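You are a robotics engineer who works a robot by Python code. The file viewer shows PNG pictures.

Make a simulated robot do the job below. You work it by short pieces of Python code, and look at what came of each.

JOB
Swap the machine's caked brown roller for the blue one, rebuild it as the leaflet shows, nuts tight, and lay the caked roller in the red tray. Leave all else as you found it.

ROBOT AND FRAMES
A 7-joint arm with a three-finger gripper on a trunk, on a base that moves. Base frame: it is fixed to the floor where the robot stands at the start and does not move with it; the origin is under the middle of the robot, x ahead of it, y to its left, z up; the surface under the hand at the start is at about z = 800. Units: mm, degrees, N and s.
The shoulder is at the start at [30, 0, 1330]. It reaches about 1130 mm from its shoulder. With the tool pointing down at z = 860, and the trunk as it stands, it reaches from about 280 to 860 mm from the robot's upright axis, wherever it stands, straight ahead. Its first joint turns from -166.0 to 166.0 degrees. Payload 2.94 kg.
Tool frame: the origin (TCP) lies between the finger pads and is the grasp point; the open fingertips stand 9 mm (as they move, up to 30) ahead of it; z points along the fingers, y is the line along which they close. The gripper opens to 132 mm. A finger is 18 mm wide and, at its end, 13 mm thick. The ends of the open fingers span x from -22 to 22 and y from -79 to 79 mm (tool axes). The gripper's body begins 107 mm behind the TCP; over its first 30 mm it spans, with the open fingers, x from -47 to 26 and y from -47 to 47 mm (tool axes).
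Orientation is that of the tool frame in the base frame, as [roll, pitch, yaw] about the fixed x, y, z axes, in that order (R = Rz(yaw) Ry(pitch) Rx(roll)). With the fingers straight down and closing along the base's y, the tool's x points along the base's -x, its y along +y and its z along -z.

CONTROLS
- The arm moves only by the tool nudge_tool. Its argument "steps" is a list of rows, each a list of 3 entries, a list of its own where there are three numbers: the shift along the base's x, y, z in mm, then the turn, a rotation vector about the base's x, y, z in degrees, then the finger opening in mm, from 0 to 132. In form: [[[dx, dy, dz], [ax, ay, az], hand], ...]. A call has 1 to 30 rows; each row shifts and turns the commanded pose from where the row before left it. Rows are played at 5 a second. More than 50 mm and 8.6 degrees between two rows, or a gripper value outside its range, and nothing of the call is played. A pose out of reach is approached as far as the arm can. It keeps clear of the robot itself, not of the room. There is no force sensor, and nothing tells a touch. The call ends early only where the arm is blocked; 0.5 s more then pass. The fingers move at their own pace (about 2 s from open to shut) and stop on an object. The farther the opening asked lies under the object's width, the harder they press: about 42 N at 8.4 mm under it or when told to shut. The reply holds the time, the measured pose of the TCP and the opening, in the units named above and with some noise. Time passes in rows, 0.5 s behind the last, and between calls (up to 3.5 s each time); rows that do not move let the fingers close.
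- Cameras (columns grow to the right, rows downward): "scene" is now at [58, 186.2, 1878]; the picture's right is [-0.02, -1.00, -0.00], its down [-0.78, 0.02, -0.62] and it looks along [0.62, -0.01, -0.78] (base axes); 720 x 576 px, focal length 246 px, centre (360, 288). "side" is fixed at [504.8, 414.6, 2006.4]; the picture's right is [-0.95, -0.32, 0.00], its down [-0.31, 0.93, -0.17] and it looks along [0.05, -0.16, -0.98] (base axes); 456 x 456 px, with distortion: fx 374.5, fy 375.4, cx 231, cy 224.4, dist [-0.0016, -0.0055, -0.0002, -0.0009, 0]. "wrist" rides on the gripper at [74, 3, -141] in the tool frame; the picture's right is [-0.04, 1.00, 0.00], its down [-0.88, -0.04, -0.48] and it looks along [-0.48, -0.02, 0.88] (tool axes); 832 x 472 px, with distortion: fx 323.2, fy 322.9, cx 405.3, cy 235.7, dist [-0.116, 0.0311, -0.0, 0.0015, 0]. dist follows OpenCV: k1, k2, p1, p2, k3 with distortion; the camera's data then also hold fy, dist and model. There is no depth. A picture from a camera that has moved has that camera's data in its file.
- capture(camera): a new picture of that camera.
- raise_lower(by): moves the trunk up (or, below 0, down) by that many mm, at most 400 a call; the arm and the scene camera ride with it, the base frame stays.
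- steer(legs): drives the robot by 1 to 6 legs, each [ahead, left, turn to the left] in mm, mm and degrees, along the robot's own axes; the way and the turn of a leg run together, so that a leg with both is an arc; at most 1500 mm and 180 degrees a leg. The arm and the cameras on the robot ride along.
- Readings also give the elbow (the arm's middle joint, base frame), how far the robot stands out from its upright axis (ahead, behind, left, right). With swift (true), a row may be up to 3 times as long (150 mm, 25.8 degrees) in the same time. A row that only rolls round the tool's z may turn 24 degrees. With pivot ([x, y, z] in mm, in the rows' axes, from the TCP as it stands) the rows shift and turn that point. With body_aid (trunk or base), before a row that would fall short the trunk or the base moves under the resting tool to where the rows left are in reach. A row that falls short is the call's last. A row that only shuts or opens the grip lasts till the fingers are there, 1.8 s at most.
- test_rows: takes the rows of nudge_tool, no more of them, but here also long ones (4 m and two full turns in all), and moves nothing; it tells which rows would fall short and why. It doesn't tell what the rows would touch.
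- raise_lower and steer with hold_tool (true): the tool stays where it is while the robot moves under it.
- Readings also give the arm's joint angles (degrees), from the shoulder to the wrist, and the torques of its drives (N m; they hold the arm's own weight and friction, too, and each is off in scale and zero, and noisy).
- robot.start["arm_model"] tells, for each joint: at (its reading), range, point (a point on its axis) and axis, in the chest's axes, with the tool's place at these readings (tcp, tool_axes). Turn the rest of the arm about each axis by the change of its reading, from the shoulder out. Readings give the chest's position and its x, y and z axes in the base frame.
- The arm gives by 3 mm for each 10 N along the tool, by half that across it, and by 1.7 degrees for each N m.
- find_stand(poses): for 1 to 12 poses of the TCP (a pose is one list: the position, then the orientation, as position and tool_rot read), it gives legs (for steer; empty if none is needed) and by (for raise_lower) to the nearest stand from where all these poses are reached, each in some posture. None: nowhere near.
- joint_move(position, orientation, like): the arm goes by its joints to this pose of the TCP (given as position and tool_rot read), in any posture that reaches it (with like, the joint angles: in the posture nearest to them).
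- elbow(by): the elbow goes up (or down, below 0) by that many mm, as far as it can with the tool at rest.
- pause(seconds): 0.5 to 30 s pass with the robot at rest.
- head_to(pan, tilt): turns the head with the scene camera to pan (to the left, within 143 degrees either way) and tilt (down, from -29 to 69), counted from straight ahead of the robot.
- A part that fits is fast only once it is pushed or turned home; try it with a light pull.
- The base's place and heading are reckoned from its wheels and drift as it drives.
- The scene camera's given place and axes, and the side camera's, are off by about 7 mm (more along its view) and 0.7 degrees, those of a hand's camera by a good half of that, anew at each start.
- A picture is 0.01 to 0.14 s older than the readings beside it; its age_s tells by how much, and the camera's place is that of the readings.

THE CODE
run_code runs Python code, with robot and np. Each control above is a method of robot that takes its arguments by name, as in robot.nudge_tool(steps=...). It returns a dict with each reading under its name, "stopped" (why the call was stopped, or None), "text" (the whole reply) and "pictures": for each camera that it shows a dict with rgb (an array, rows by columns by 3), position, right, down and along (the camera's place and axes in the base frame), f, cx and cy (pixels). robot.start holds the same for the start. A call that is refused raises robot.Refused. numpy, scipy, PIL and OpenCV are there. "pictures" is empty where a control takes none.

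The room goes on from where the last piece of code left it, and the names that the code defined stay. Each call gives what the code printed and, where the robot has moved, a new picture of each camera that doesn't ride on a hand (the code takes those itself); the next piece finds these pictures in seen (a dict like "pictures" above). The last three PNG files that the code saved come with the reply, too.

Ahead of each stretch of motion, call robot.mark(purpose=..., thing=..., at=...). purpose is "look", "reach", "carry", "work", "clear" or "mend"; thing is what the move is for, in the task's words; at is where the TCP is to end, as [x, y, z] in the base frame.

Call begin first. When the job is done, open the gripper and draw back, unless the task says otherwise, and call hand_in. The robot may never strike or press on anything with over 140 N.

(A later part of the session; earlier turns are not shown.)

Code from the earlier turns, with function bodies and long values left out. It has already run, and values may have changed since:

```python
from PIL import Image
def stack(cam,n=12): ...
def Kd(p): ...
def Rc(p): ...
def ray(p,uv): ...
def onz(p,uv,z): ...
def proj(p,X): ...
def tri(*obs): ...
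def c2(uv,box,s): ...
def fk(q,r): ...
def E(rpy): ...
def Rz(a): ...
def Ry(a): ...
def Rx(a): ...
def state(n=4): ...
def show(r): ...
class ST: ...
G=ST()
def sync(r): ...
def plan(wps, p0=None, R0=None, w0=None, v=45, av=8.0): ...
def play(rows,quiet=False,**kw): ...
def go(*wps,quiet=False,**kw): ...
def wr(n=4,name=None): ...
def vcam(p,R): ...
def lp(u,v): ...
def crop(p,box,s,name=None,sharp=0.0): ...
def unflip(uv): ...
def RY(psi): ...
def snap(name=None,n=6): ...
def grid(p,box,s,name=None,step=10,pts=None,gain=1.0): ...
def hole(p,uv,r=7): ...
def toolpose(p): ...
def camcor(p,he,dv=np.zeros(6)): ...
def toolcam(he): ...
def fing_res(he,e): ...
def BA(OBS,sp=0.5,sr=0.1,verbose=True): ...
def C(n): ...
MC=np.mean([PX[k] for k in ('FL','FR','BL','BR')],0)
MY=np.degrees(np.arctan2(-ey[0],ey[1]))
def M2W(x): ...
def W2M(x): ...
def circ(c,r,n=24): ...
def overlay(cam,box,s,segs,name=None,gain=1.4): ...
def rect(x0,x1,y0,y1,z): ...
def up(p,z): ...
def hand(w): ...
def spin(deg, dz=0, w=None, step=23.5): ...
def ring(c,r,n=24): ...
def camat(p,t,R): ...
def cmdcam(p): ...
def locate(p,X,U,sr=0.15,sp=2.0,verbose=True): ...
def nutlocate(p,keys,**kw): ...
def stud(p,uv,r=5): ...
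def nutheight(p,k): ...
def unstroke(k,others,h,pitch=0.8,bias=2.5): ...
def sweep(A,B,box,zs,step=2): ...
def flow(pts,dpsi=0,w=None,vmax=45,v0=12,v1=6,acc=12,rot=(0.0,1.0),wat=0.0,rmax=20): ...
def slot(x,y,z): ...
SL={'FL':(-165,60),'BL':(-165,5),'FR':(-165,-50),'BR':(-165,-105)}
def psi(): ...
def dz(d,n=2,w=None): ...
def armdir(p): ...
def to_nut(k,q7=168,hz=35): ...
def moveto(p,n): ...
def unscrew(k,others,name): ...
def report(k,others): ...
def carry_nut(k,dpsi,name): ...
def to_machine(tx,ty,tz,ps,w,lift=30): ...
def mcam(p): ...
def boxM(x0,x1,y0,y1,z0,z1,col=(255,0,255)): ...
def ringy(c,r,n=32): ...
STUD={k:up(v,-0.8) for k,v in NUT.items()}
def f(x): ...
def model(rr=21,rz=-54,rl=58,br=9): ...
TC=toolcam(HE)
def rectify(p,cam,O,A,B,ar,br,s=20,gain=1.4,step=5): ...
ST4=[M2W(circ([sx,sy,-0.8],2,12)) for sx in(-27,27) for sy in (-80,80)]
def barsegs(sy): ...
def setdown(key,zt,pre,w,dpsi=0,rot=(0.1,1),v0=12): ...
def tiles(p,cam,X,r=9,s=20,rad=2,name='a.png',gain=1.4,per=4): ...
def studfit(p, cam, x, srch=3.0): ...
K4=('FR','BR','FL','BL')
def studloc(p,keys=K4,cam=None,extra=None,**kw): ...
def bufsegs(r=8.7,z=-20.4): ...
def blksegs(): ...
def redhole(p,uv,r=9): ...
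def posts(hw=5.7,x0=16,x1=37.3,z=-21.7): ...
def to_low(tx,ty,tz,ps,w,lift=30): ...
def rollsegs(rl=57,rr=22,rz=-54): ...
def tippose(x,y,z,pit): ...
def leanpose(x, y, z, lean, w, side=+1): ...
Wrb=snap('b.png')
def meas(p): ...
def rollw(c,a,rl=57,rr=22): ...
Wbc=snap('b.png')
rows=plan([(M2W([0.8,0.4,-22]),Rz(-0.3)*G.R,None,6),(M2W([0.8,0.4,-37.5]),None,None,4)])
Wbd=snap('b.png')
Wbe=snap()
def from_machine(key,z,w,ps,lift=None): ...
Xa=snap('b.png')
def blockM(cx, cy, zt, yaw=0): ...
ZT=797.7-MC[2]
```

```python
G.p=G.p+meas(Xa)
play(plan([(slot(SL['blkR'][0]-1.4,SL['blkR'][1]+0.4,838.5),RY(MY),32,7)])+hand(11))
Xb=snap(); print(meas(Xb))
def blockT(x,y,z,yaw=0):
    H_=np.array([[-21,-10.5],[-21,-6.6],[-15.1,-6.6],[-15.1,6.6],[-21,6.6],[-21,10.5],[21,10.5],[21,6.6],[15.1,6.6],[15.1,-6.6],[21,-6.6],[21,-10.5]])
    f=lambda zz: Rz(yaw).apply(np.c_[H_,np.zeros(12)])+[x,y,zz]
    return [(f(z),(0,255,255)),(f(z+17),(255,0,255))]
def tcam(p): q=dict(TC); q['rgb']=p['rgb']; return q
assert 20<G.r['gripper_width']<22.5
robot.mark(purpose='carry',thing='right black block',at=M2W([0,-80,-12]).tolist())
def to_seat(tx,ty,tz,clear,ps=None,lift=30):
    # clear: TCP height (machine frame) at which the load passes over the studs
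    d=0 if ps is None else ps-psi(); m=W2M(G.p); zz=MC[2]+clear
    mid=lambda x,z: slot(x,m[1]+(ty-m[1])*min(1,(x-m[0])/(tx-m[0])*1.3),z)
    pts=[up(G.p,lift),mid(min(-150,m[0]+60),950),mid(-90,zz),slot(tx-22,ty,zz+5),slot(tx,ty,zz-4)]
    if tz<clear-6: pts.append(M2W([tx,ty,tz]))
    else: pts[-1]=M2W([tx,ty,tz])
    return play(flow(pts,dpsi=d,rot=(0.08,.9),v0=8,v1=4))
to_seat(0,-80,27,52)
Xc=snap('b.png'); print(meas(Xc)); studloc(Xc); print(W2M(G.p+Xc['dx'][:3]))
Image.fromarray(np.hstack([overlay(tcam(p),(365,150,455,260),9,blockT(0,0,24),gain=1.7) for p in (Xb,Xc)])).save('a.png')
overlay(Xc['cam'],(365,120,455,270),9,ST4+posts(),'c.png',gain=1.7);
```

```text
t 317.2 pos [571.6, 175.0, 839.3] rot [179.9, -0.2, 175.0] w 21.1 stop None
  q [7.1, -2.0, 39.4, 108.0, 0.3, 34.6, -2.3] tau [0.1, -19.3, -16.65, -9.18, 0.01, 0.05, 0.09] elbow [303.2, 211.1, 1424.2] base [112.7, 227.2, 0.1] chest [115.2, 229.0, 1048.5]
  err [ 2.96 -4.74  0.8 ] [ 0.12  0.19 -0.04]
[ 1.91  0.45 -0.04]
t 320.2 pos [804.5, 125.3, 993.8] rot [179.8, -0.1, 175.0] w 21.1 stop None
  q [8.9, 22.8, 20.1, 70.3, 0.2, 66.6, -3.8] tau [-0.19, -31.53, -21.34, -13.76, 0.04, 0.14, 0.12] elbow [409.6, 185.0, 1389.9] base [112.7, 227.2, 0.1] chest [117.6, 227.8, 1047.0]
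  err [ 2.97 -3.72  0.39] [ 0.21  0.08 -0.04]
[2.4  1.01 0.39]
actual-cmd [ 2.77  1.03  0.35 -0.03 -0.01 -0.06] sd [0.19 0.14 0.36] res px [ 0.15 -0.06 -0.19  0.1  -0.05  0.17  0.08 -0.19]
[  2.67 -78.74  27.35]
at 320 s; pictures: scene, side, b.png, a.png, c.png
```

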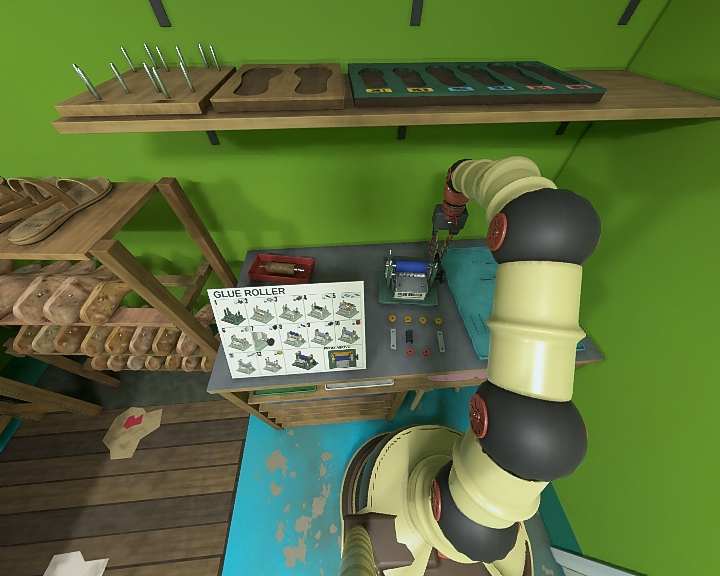

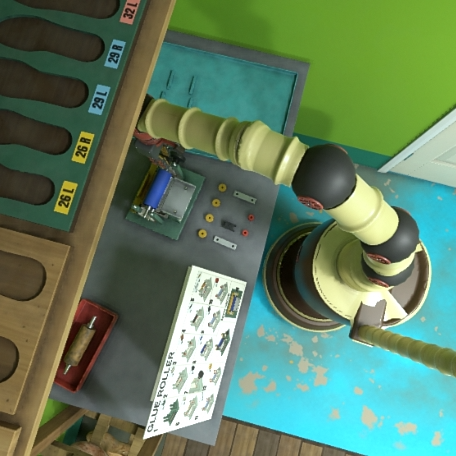

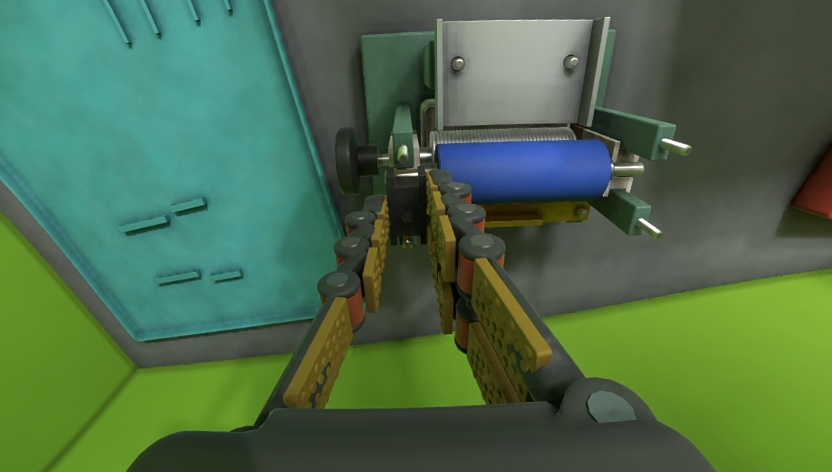

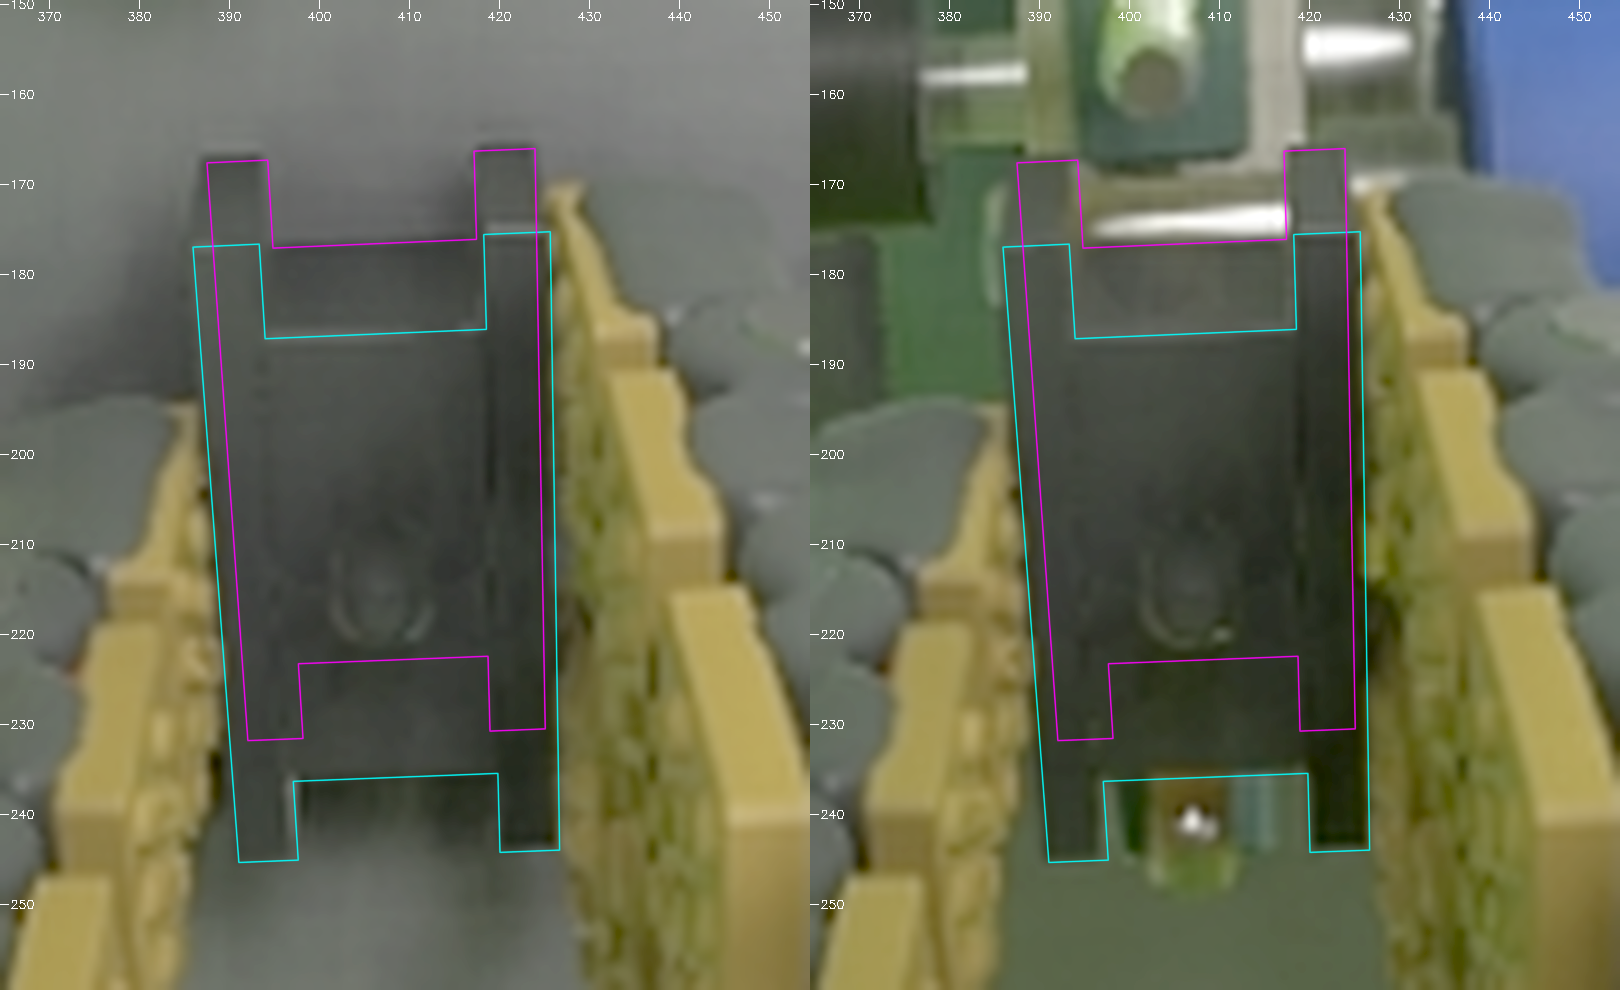

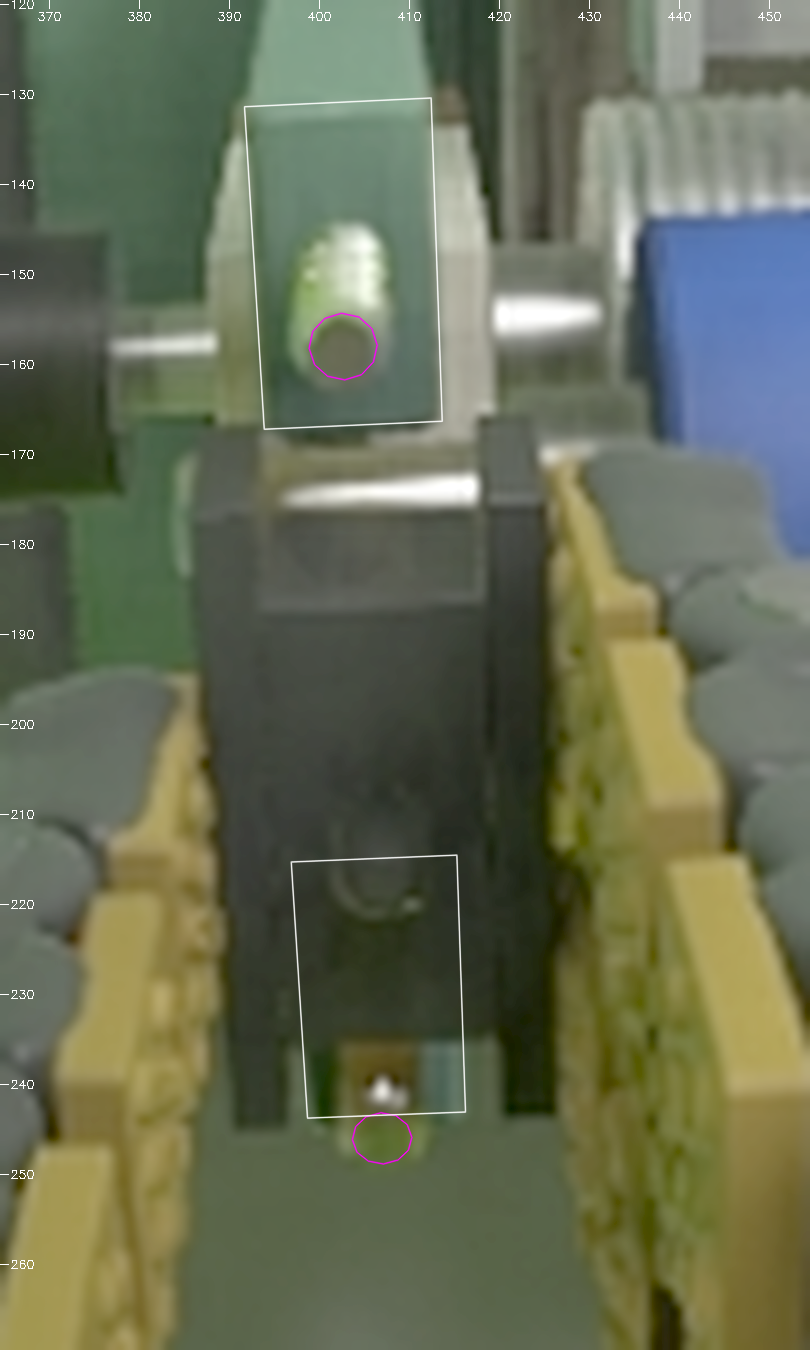

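```python
import inspect
print(W2M(G.p),psi(),G.w,Xc['dx'])
```

```text
[ -0. -80.  27.] -4.959414523843498 11.0 [ 2.77  1.03  0.35 -0.03 -0.01 -0.06]
at 320 s; pictures: none, as the robot has not moved
```

```python
p=snap(); studloc(p); print(p['dx'],meas(p))
c1=overlay(p['cam'],(330,130,490,300),6,posts()+blockM(0,-80,-36.2),gain=1.6)
c2=overlay(tcam(p),(330,130,490,300),6,blockT(0,0,24),gain=1.6)
Image.fromarray(np.hstack([c1,c2])).save('a.png')
Image.fromarray(p['rgb']).save('b.png')
```

```text
actual-cmd [ 2.75  1.03  0.4  -0.03  0.01 -0.06] sd [0.19 0.14 0.36] res px [ 0.15 -0.04 -0.18  0.1   0.    0.17  0.03 -0.21]
[ 2.75  1.03  0.4  -0.03  0.01 -0.06] [2.4  1.01 0.39]
at 320 s; pictures: a.png, b.png
```

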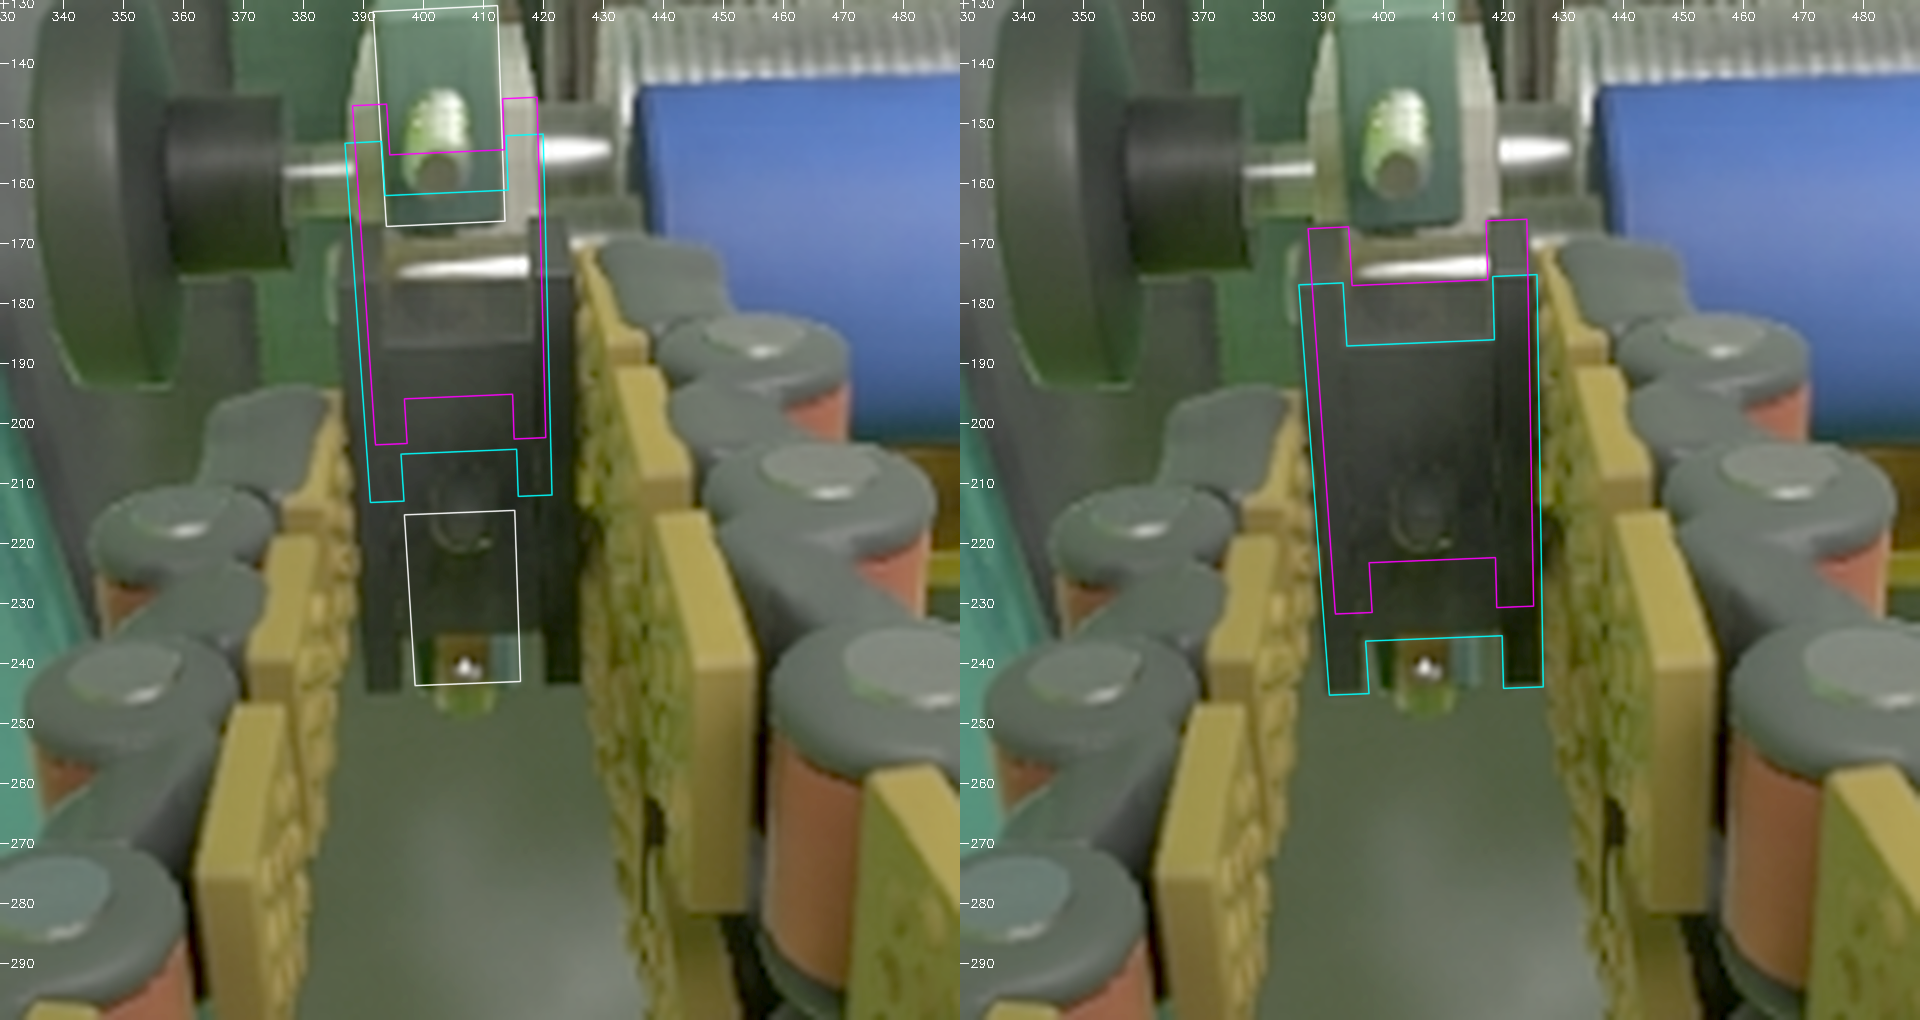

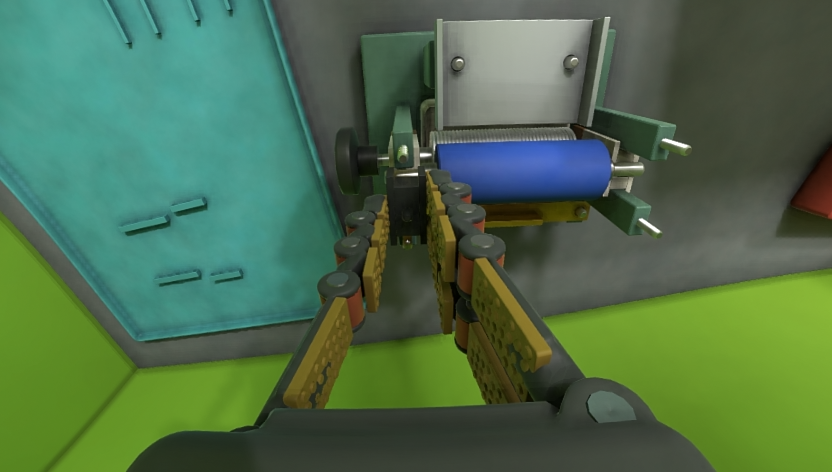

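```python
G.p=G.p+p['dx'][:3]
robot.mark(purpose='carry',thing='right black block',at=M2W([0.3,-80,-12]).tolist())
play(moveto(M2W([0.3,-80,22]),2))
p=snap(); studloc(p); print(W2M(G.p+p['dx'][:3]),meas(p),G.r['joint torques'])
c1=overlay(p['cam'],(330,130,490,300),6,posts()+blockM(0,-80,-21.7+17),gain=1.6)
c2=overlay(tcam(p),(330,130,490,300),6,blockT(0,0,24),gain=1.6)
Image.fromarray(np.hstack([c1,c2])).save('a.png')
```

```text
t 321.1 pos [802.3, 124.0, 988.8] rot [179.8, -0.2, 175.0] w 21.1 stop None
  q [9.0, 22.6, 20.5, 70.8, 0.2, 65.9, -4.0] tau [-0.25, -31.78, -20.54, -13.76, -0.06, -0.02, 0.06] elbow [408.3, 184.3, 1393.4] base [112.7, 227.2, 0.1] chest [117.7, 227.8, 1047.0]
  err [ 0.47 -4.99  0.39] [ 0.22  0.18 -0.04]
actual-cmd [ 0.09 -0.18 -0.75  0.03  0.07 -0.09] sd [0.18 0.13 0.36] res px [ 0.12  0.11 -0.19 -0.12  0.13  0.11 -0.09 -0.13]
[  0.4  -80.17  21.25] [-0.61  0.02  0.19] [-0.25, -31.78, -20.54, -13.76, -0.06, -0.02, 0.06]
at 321 s; pictures: scene, side, a.png
```

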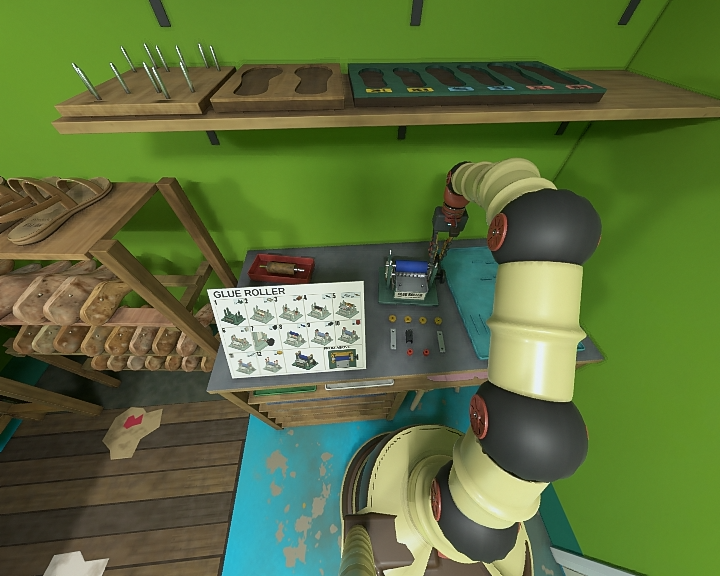

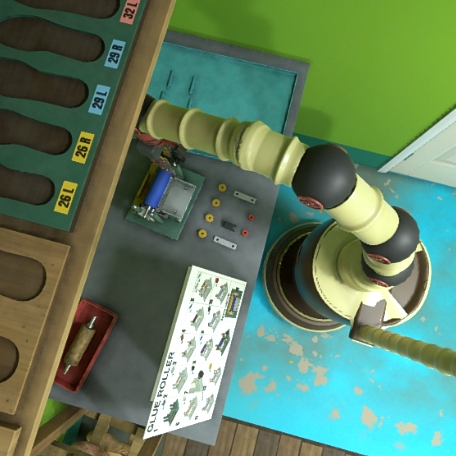

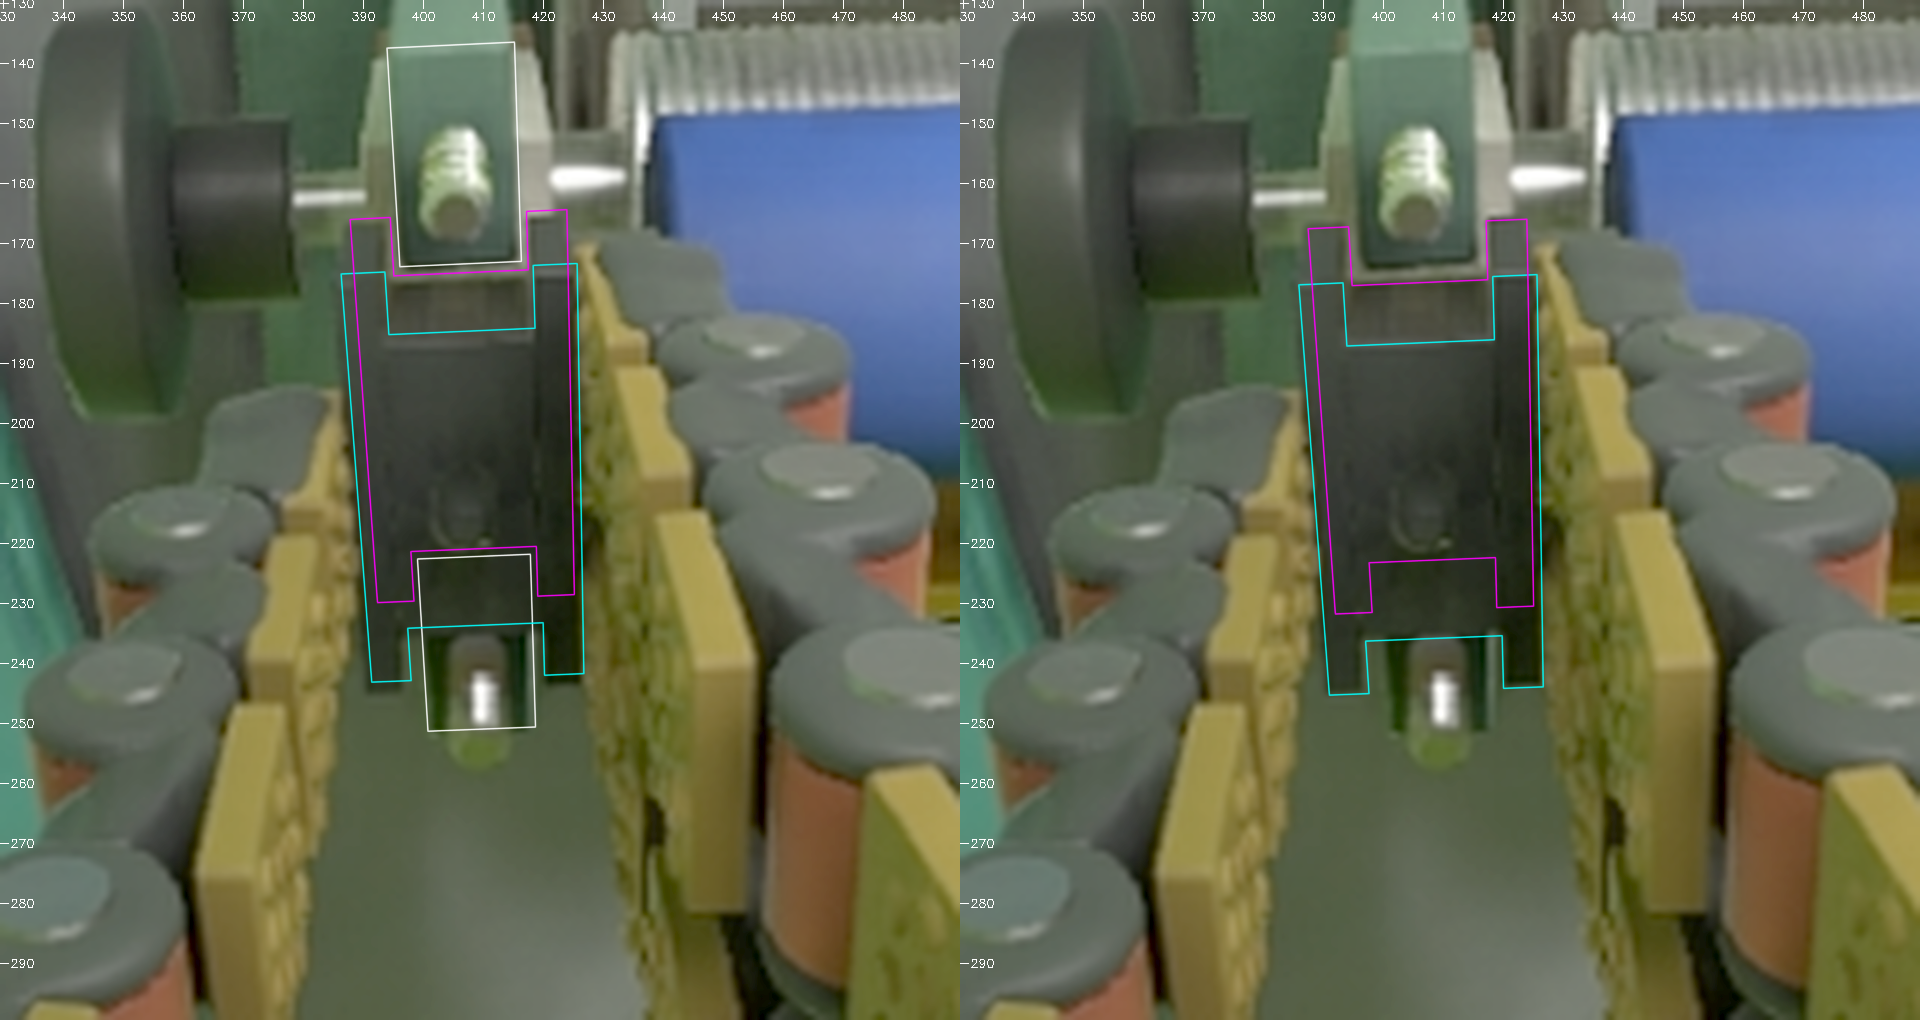

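```python
G.p=G.p+[0,0,-0.4]
play(moveto(M2W([0.3,-80,13]),3))
p=snap(); studloc(p); print(W2M(G.p+p['dx'][:3]),meas(p),G.r['joint torques'])
c1=overlay(p['cam'],(330,130,490,300),6,posts(),gain=1.6)
c2=overlay(tcam(p),(330,130,490,300),6,blockT(0,0,24),gain=1.6)
Image.fromarray(np.hstack([c1,c2])).save('a.png')
```

```text
t 322.1 pos [803.8, 123.8, 978.3] rot [179.8, 0.0, 174.9] w 21.1 stop None
  q [9.1, 22.6, 21.0, 71.4, 0.3, 64.7, -4.1] tau [-0.1, -32.15, -20.96, -12.76, 0.01, 0.59, 0.06] elbow [408.5, 183.7, 1387.7] base [112.7, 227.2, 0.1] chest [117.9, 227.8, 1048.1]
  err [ 1.97 -5.19 -1.11] [ 0.2  -0.02 -0.14]
actual-cmd [-0.21 -0.6  -1.05 -0.05  0.01 -0.16] sd [0.18 0.11 0.34] res px [-0.12 -0.34  0.16  0.26  0.03  0.31 -0.08 -0.22]
[  0.14 -80.62  11.95] [-0.18 -0.08 -1.5 ] [-0.1, -32.15, -20.96, -12.76, 0.01, 0.59, 0.06]
at 322 s; pictures: scene, side, a.png
```

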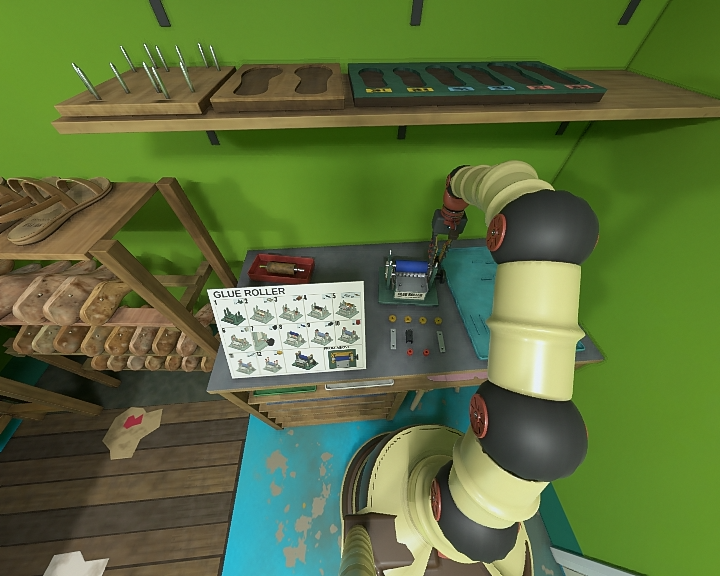

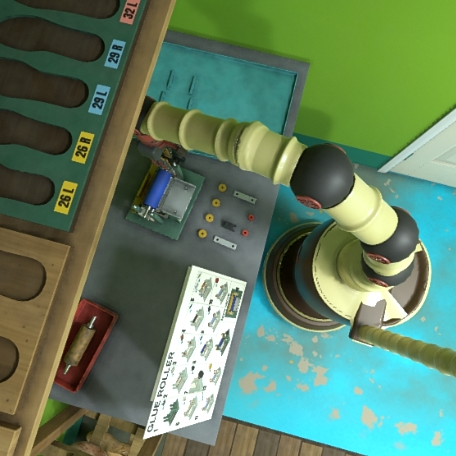

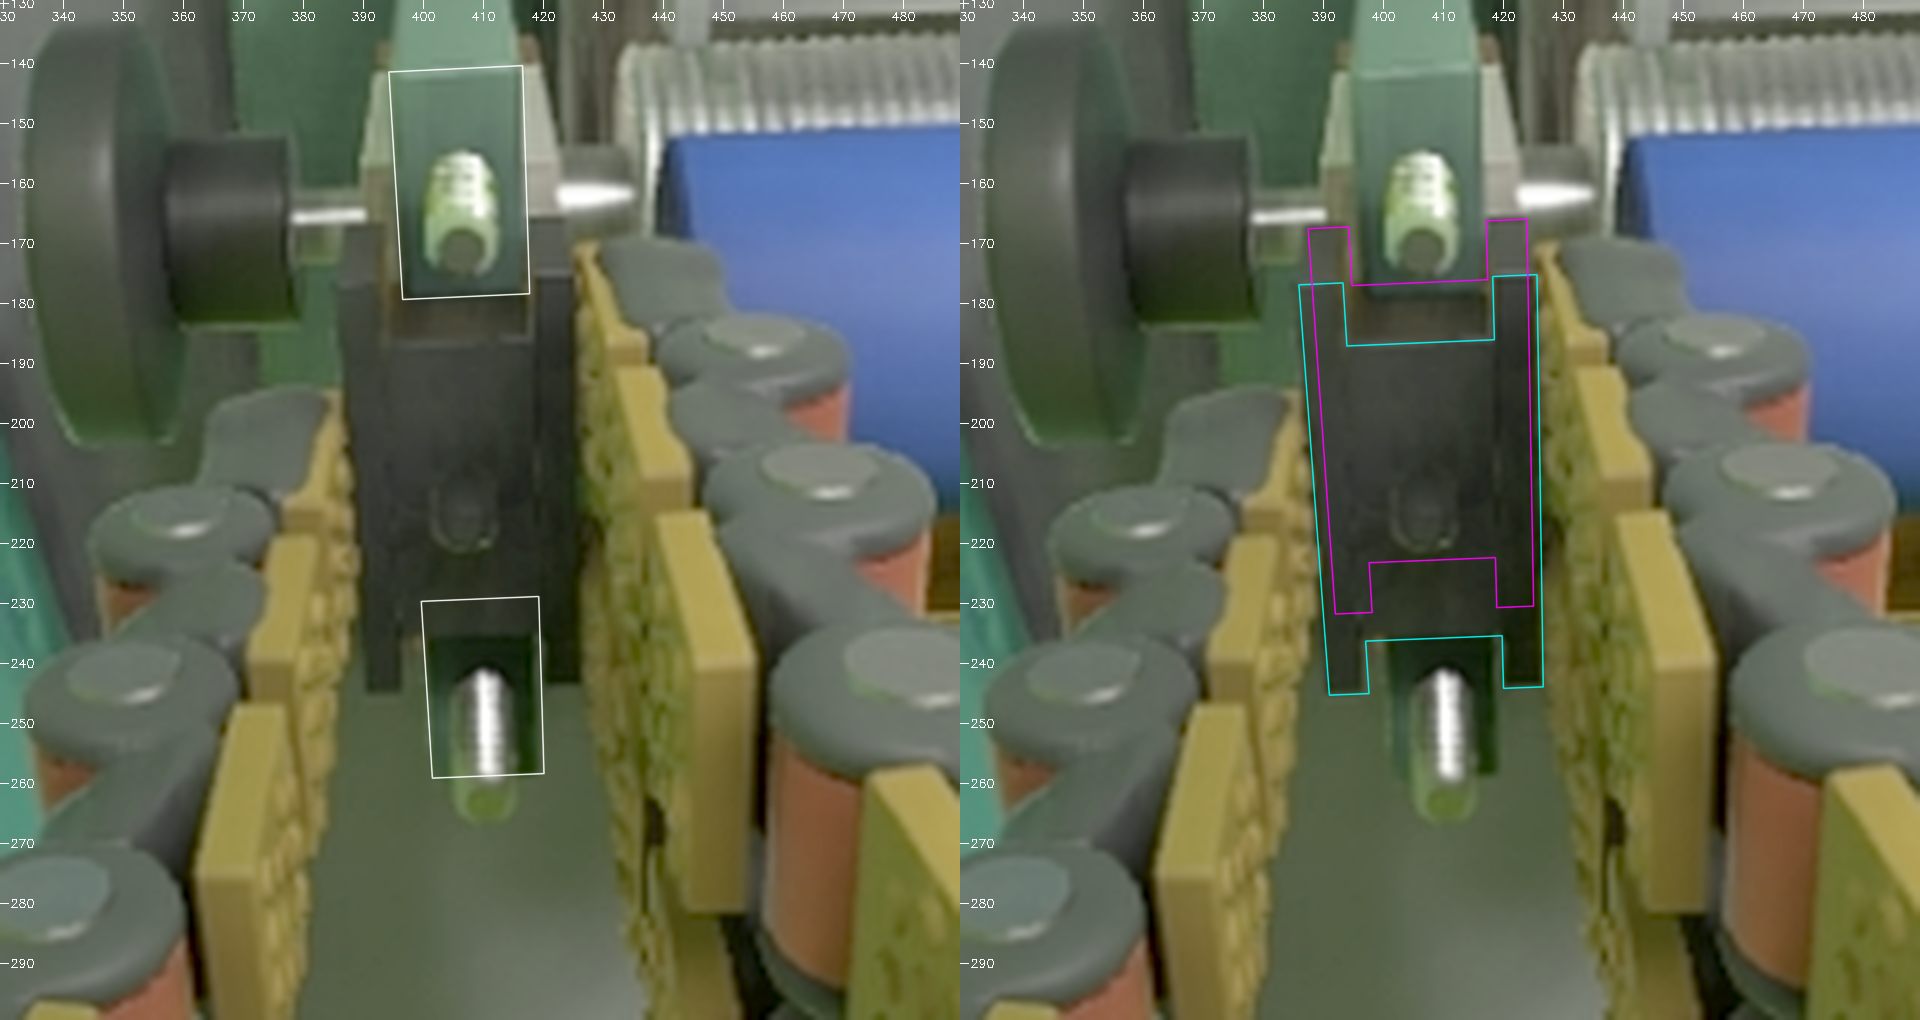

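```python
G.p=G.p+[0,0,-1.0]
t=G.p.copy(); t[2]=MC[2]-7
play(flow([t],v0=6,v1=3,vmax=8))
p=snap(); studloc(p); print(W2M(G.p+p['dx'][:3]),meas(p),G.r['joint torques'])
c1=overlay(p['cam'],(330,130,490,300),6,posts()+rollsegs(),gain=1.6)
c2=overlay(tcam(p),(330,130,490,300),6,blockT(0,0,24),gain=1.6)
Image.fromarray(np.hstack([c1,c2])).save('a.png')
```

```text
t 323.1 pos [802.9, 123.2, 961.3] rot [179.7, 0.2, 175.0] w 21.1 stop None
  q [9.1, 23.0, 22.0, 72.0, 0.4, 62.6, -4.3] tau [1.66, -30.84, -19.64, -11.77, -0.58, 0.5, 0.16] elbow [415.2, 186.1, 1387.2] base [112.7, 227.2, 0.1] chest [117.6, 228.1, 1048.1]
  err [ 1.07 -5.79  1.89] [ 0.28 -0.23 -0.04]
actual-cmd [-0.12 -0.68  1.75  0.11 -0.06  0.02] sd [0.18 0.1  0.32] res px [ 0.16  0.16 -0.36 -0.2  -0.2   0.12  0.43 -0.1 ]
[  0.24 -80.69  -5.25] [-0.38 -0.6   1.69] [1.66, -30.84, -19.64, -11.77, -0.58, 0.5, 0.16]
at 323 s; pictures: scene, side, a.png
```

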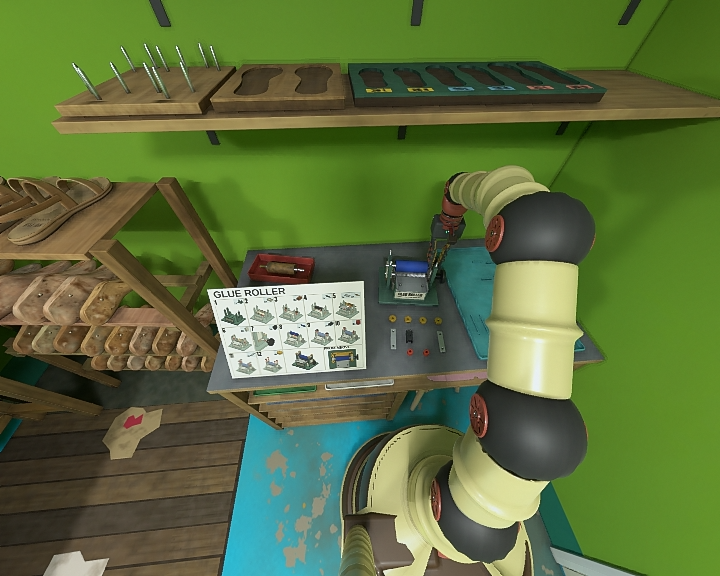

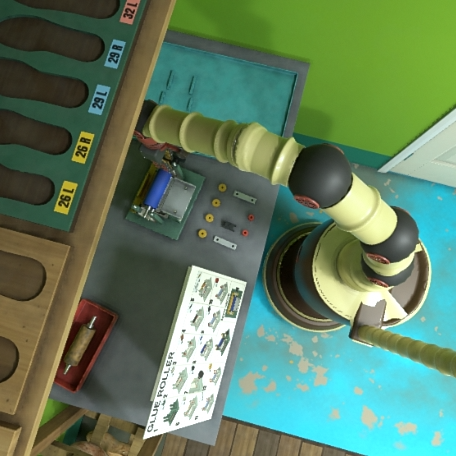

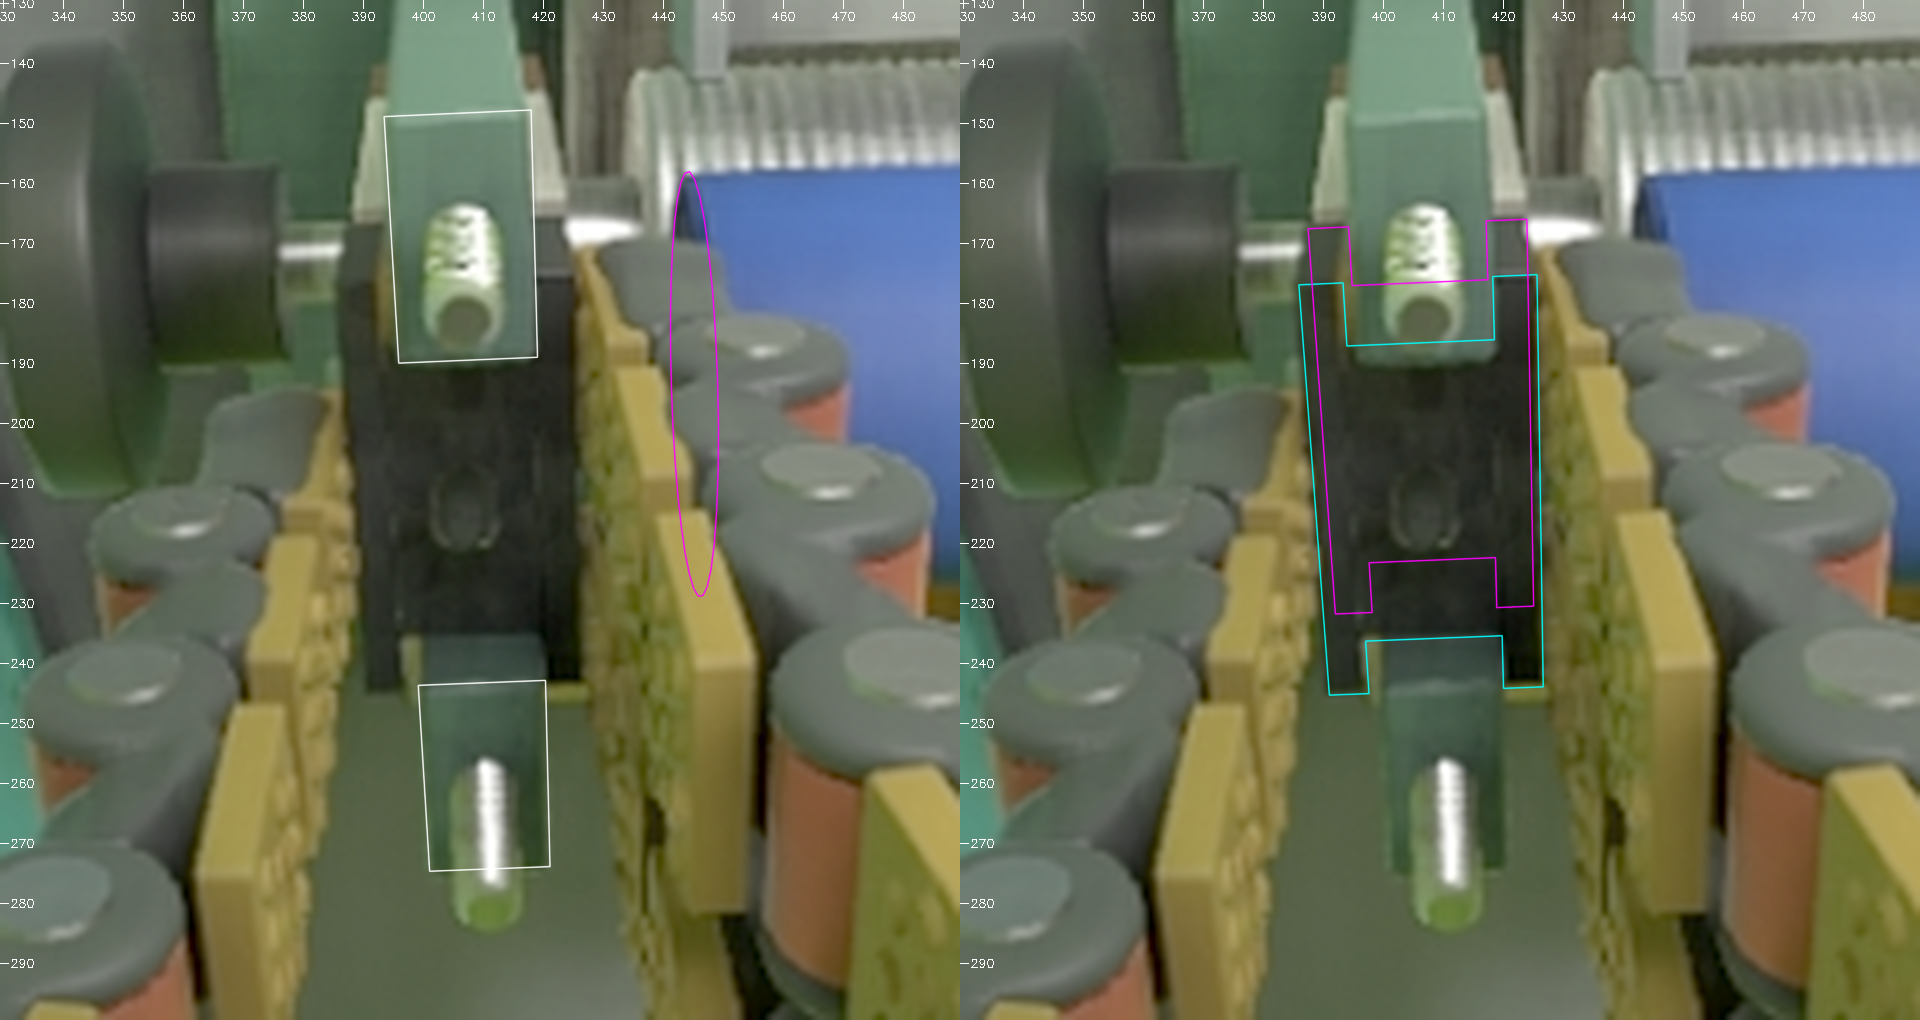

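```python
p=snap(); studloc(p); print(W2M(G.p+p['dx'][:3]),meas(p))
r=robot.capture(camera='wrist'); print(r.keys()); print(r.get('joint torques'),r.get('position'))
c1=overlay(p['cam'],(415,140,495,230),12,rollsegs(),gain=1.3,name='a.png')
```

```text
actual-cmd [-0.11 -0.68  1.73  0.11 -0.04 -0.02] sd [0.18 0.1  0.32] res px [ 0.11  0.14 -0.17 -0.19 -0.08 -0.13  0.15  0.19]
[  0.25 -80.69  -5.27] [-0.38 -0.6   1.69]
dict_keys(['stopped', 'text', 'taken', 'pictures'])
None None
at 323 s; pictures: a.png
```

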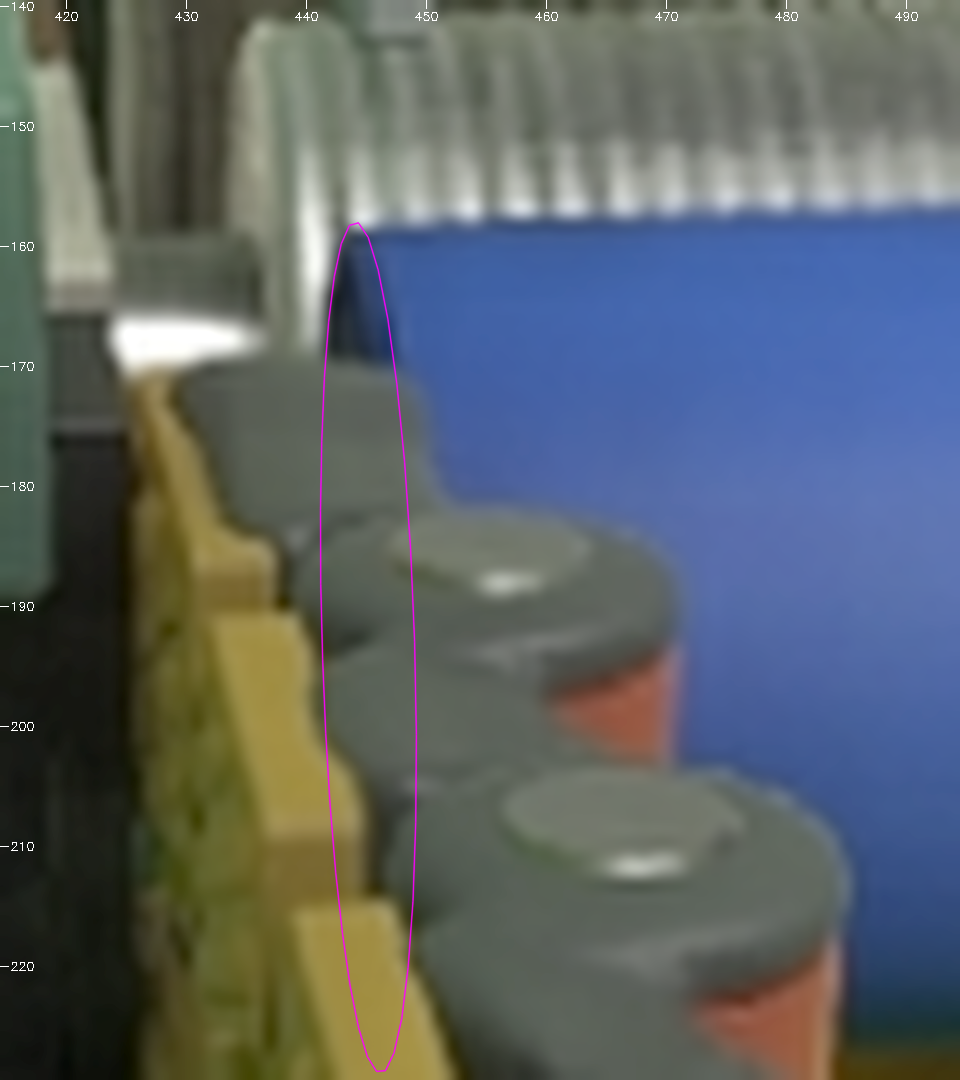

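```python
play(dz(-4.5,3))
p=snap(); studloc(p); print(W2M(G.p+p['dx'][:3]),meas(p),G.r['joint torques'])
c1=overlay(p['cam'],(330,130,490,300),6,posts()+rollsegs(),gain=1.6)
c2=overlay(tcam(p),(330,130,490,300),6,blockT(0,0,24),gain=1.6)
Image.fromarray(np.hstack([c1,c2])).save('a.png')
```

```text
t 323.9 pos [802.4, 124.1, 958.6] rot [179.7, 0.2, 174.9] w 21.1 stop None
  q [9.1, 23.1, 22.2, 72.1, 0.4, 62.1, -4.3] tau [2.41, -29.89, -20.39, -11.95, -0.61, 0.56, 0.16] elbow [412.5, 182.9, 1383.1] base [112.7, 227.2, 0.1] chest [117.6, 228.2, 1048.1]
  err [ 0.57 -4.89  3.69] [ 0.28 -0.23 -0.14]
actual-cmd [-0.3  -0.86  2.34  0.07  0.01  0.01] sd [0.18 0.09 0.31] res px [-0.08  0.02  0.03 -0.06  0.02  0.06  0.04 -0.03]
[  0.08 -80.89  -9.16] [-0.59 -0.29  3.02] [2.41, -29.89, -20.39, -11.95, -0.61, 0.56, 0.16]
at 324 s; pictures: scene, side, a.png
```

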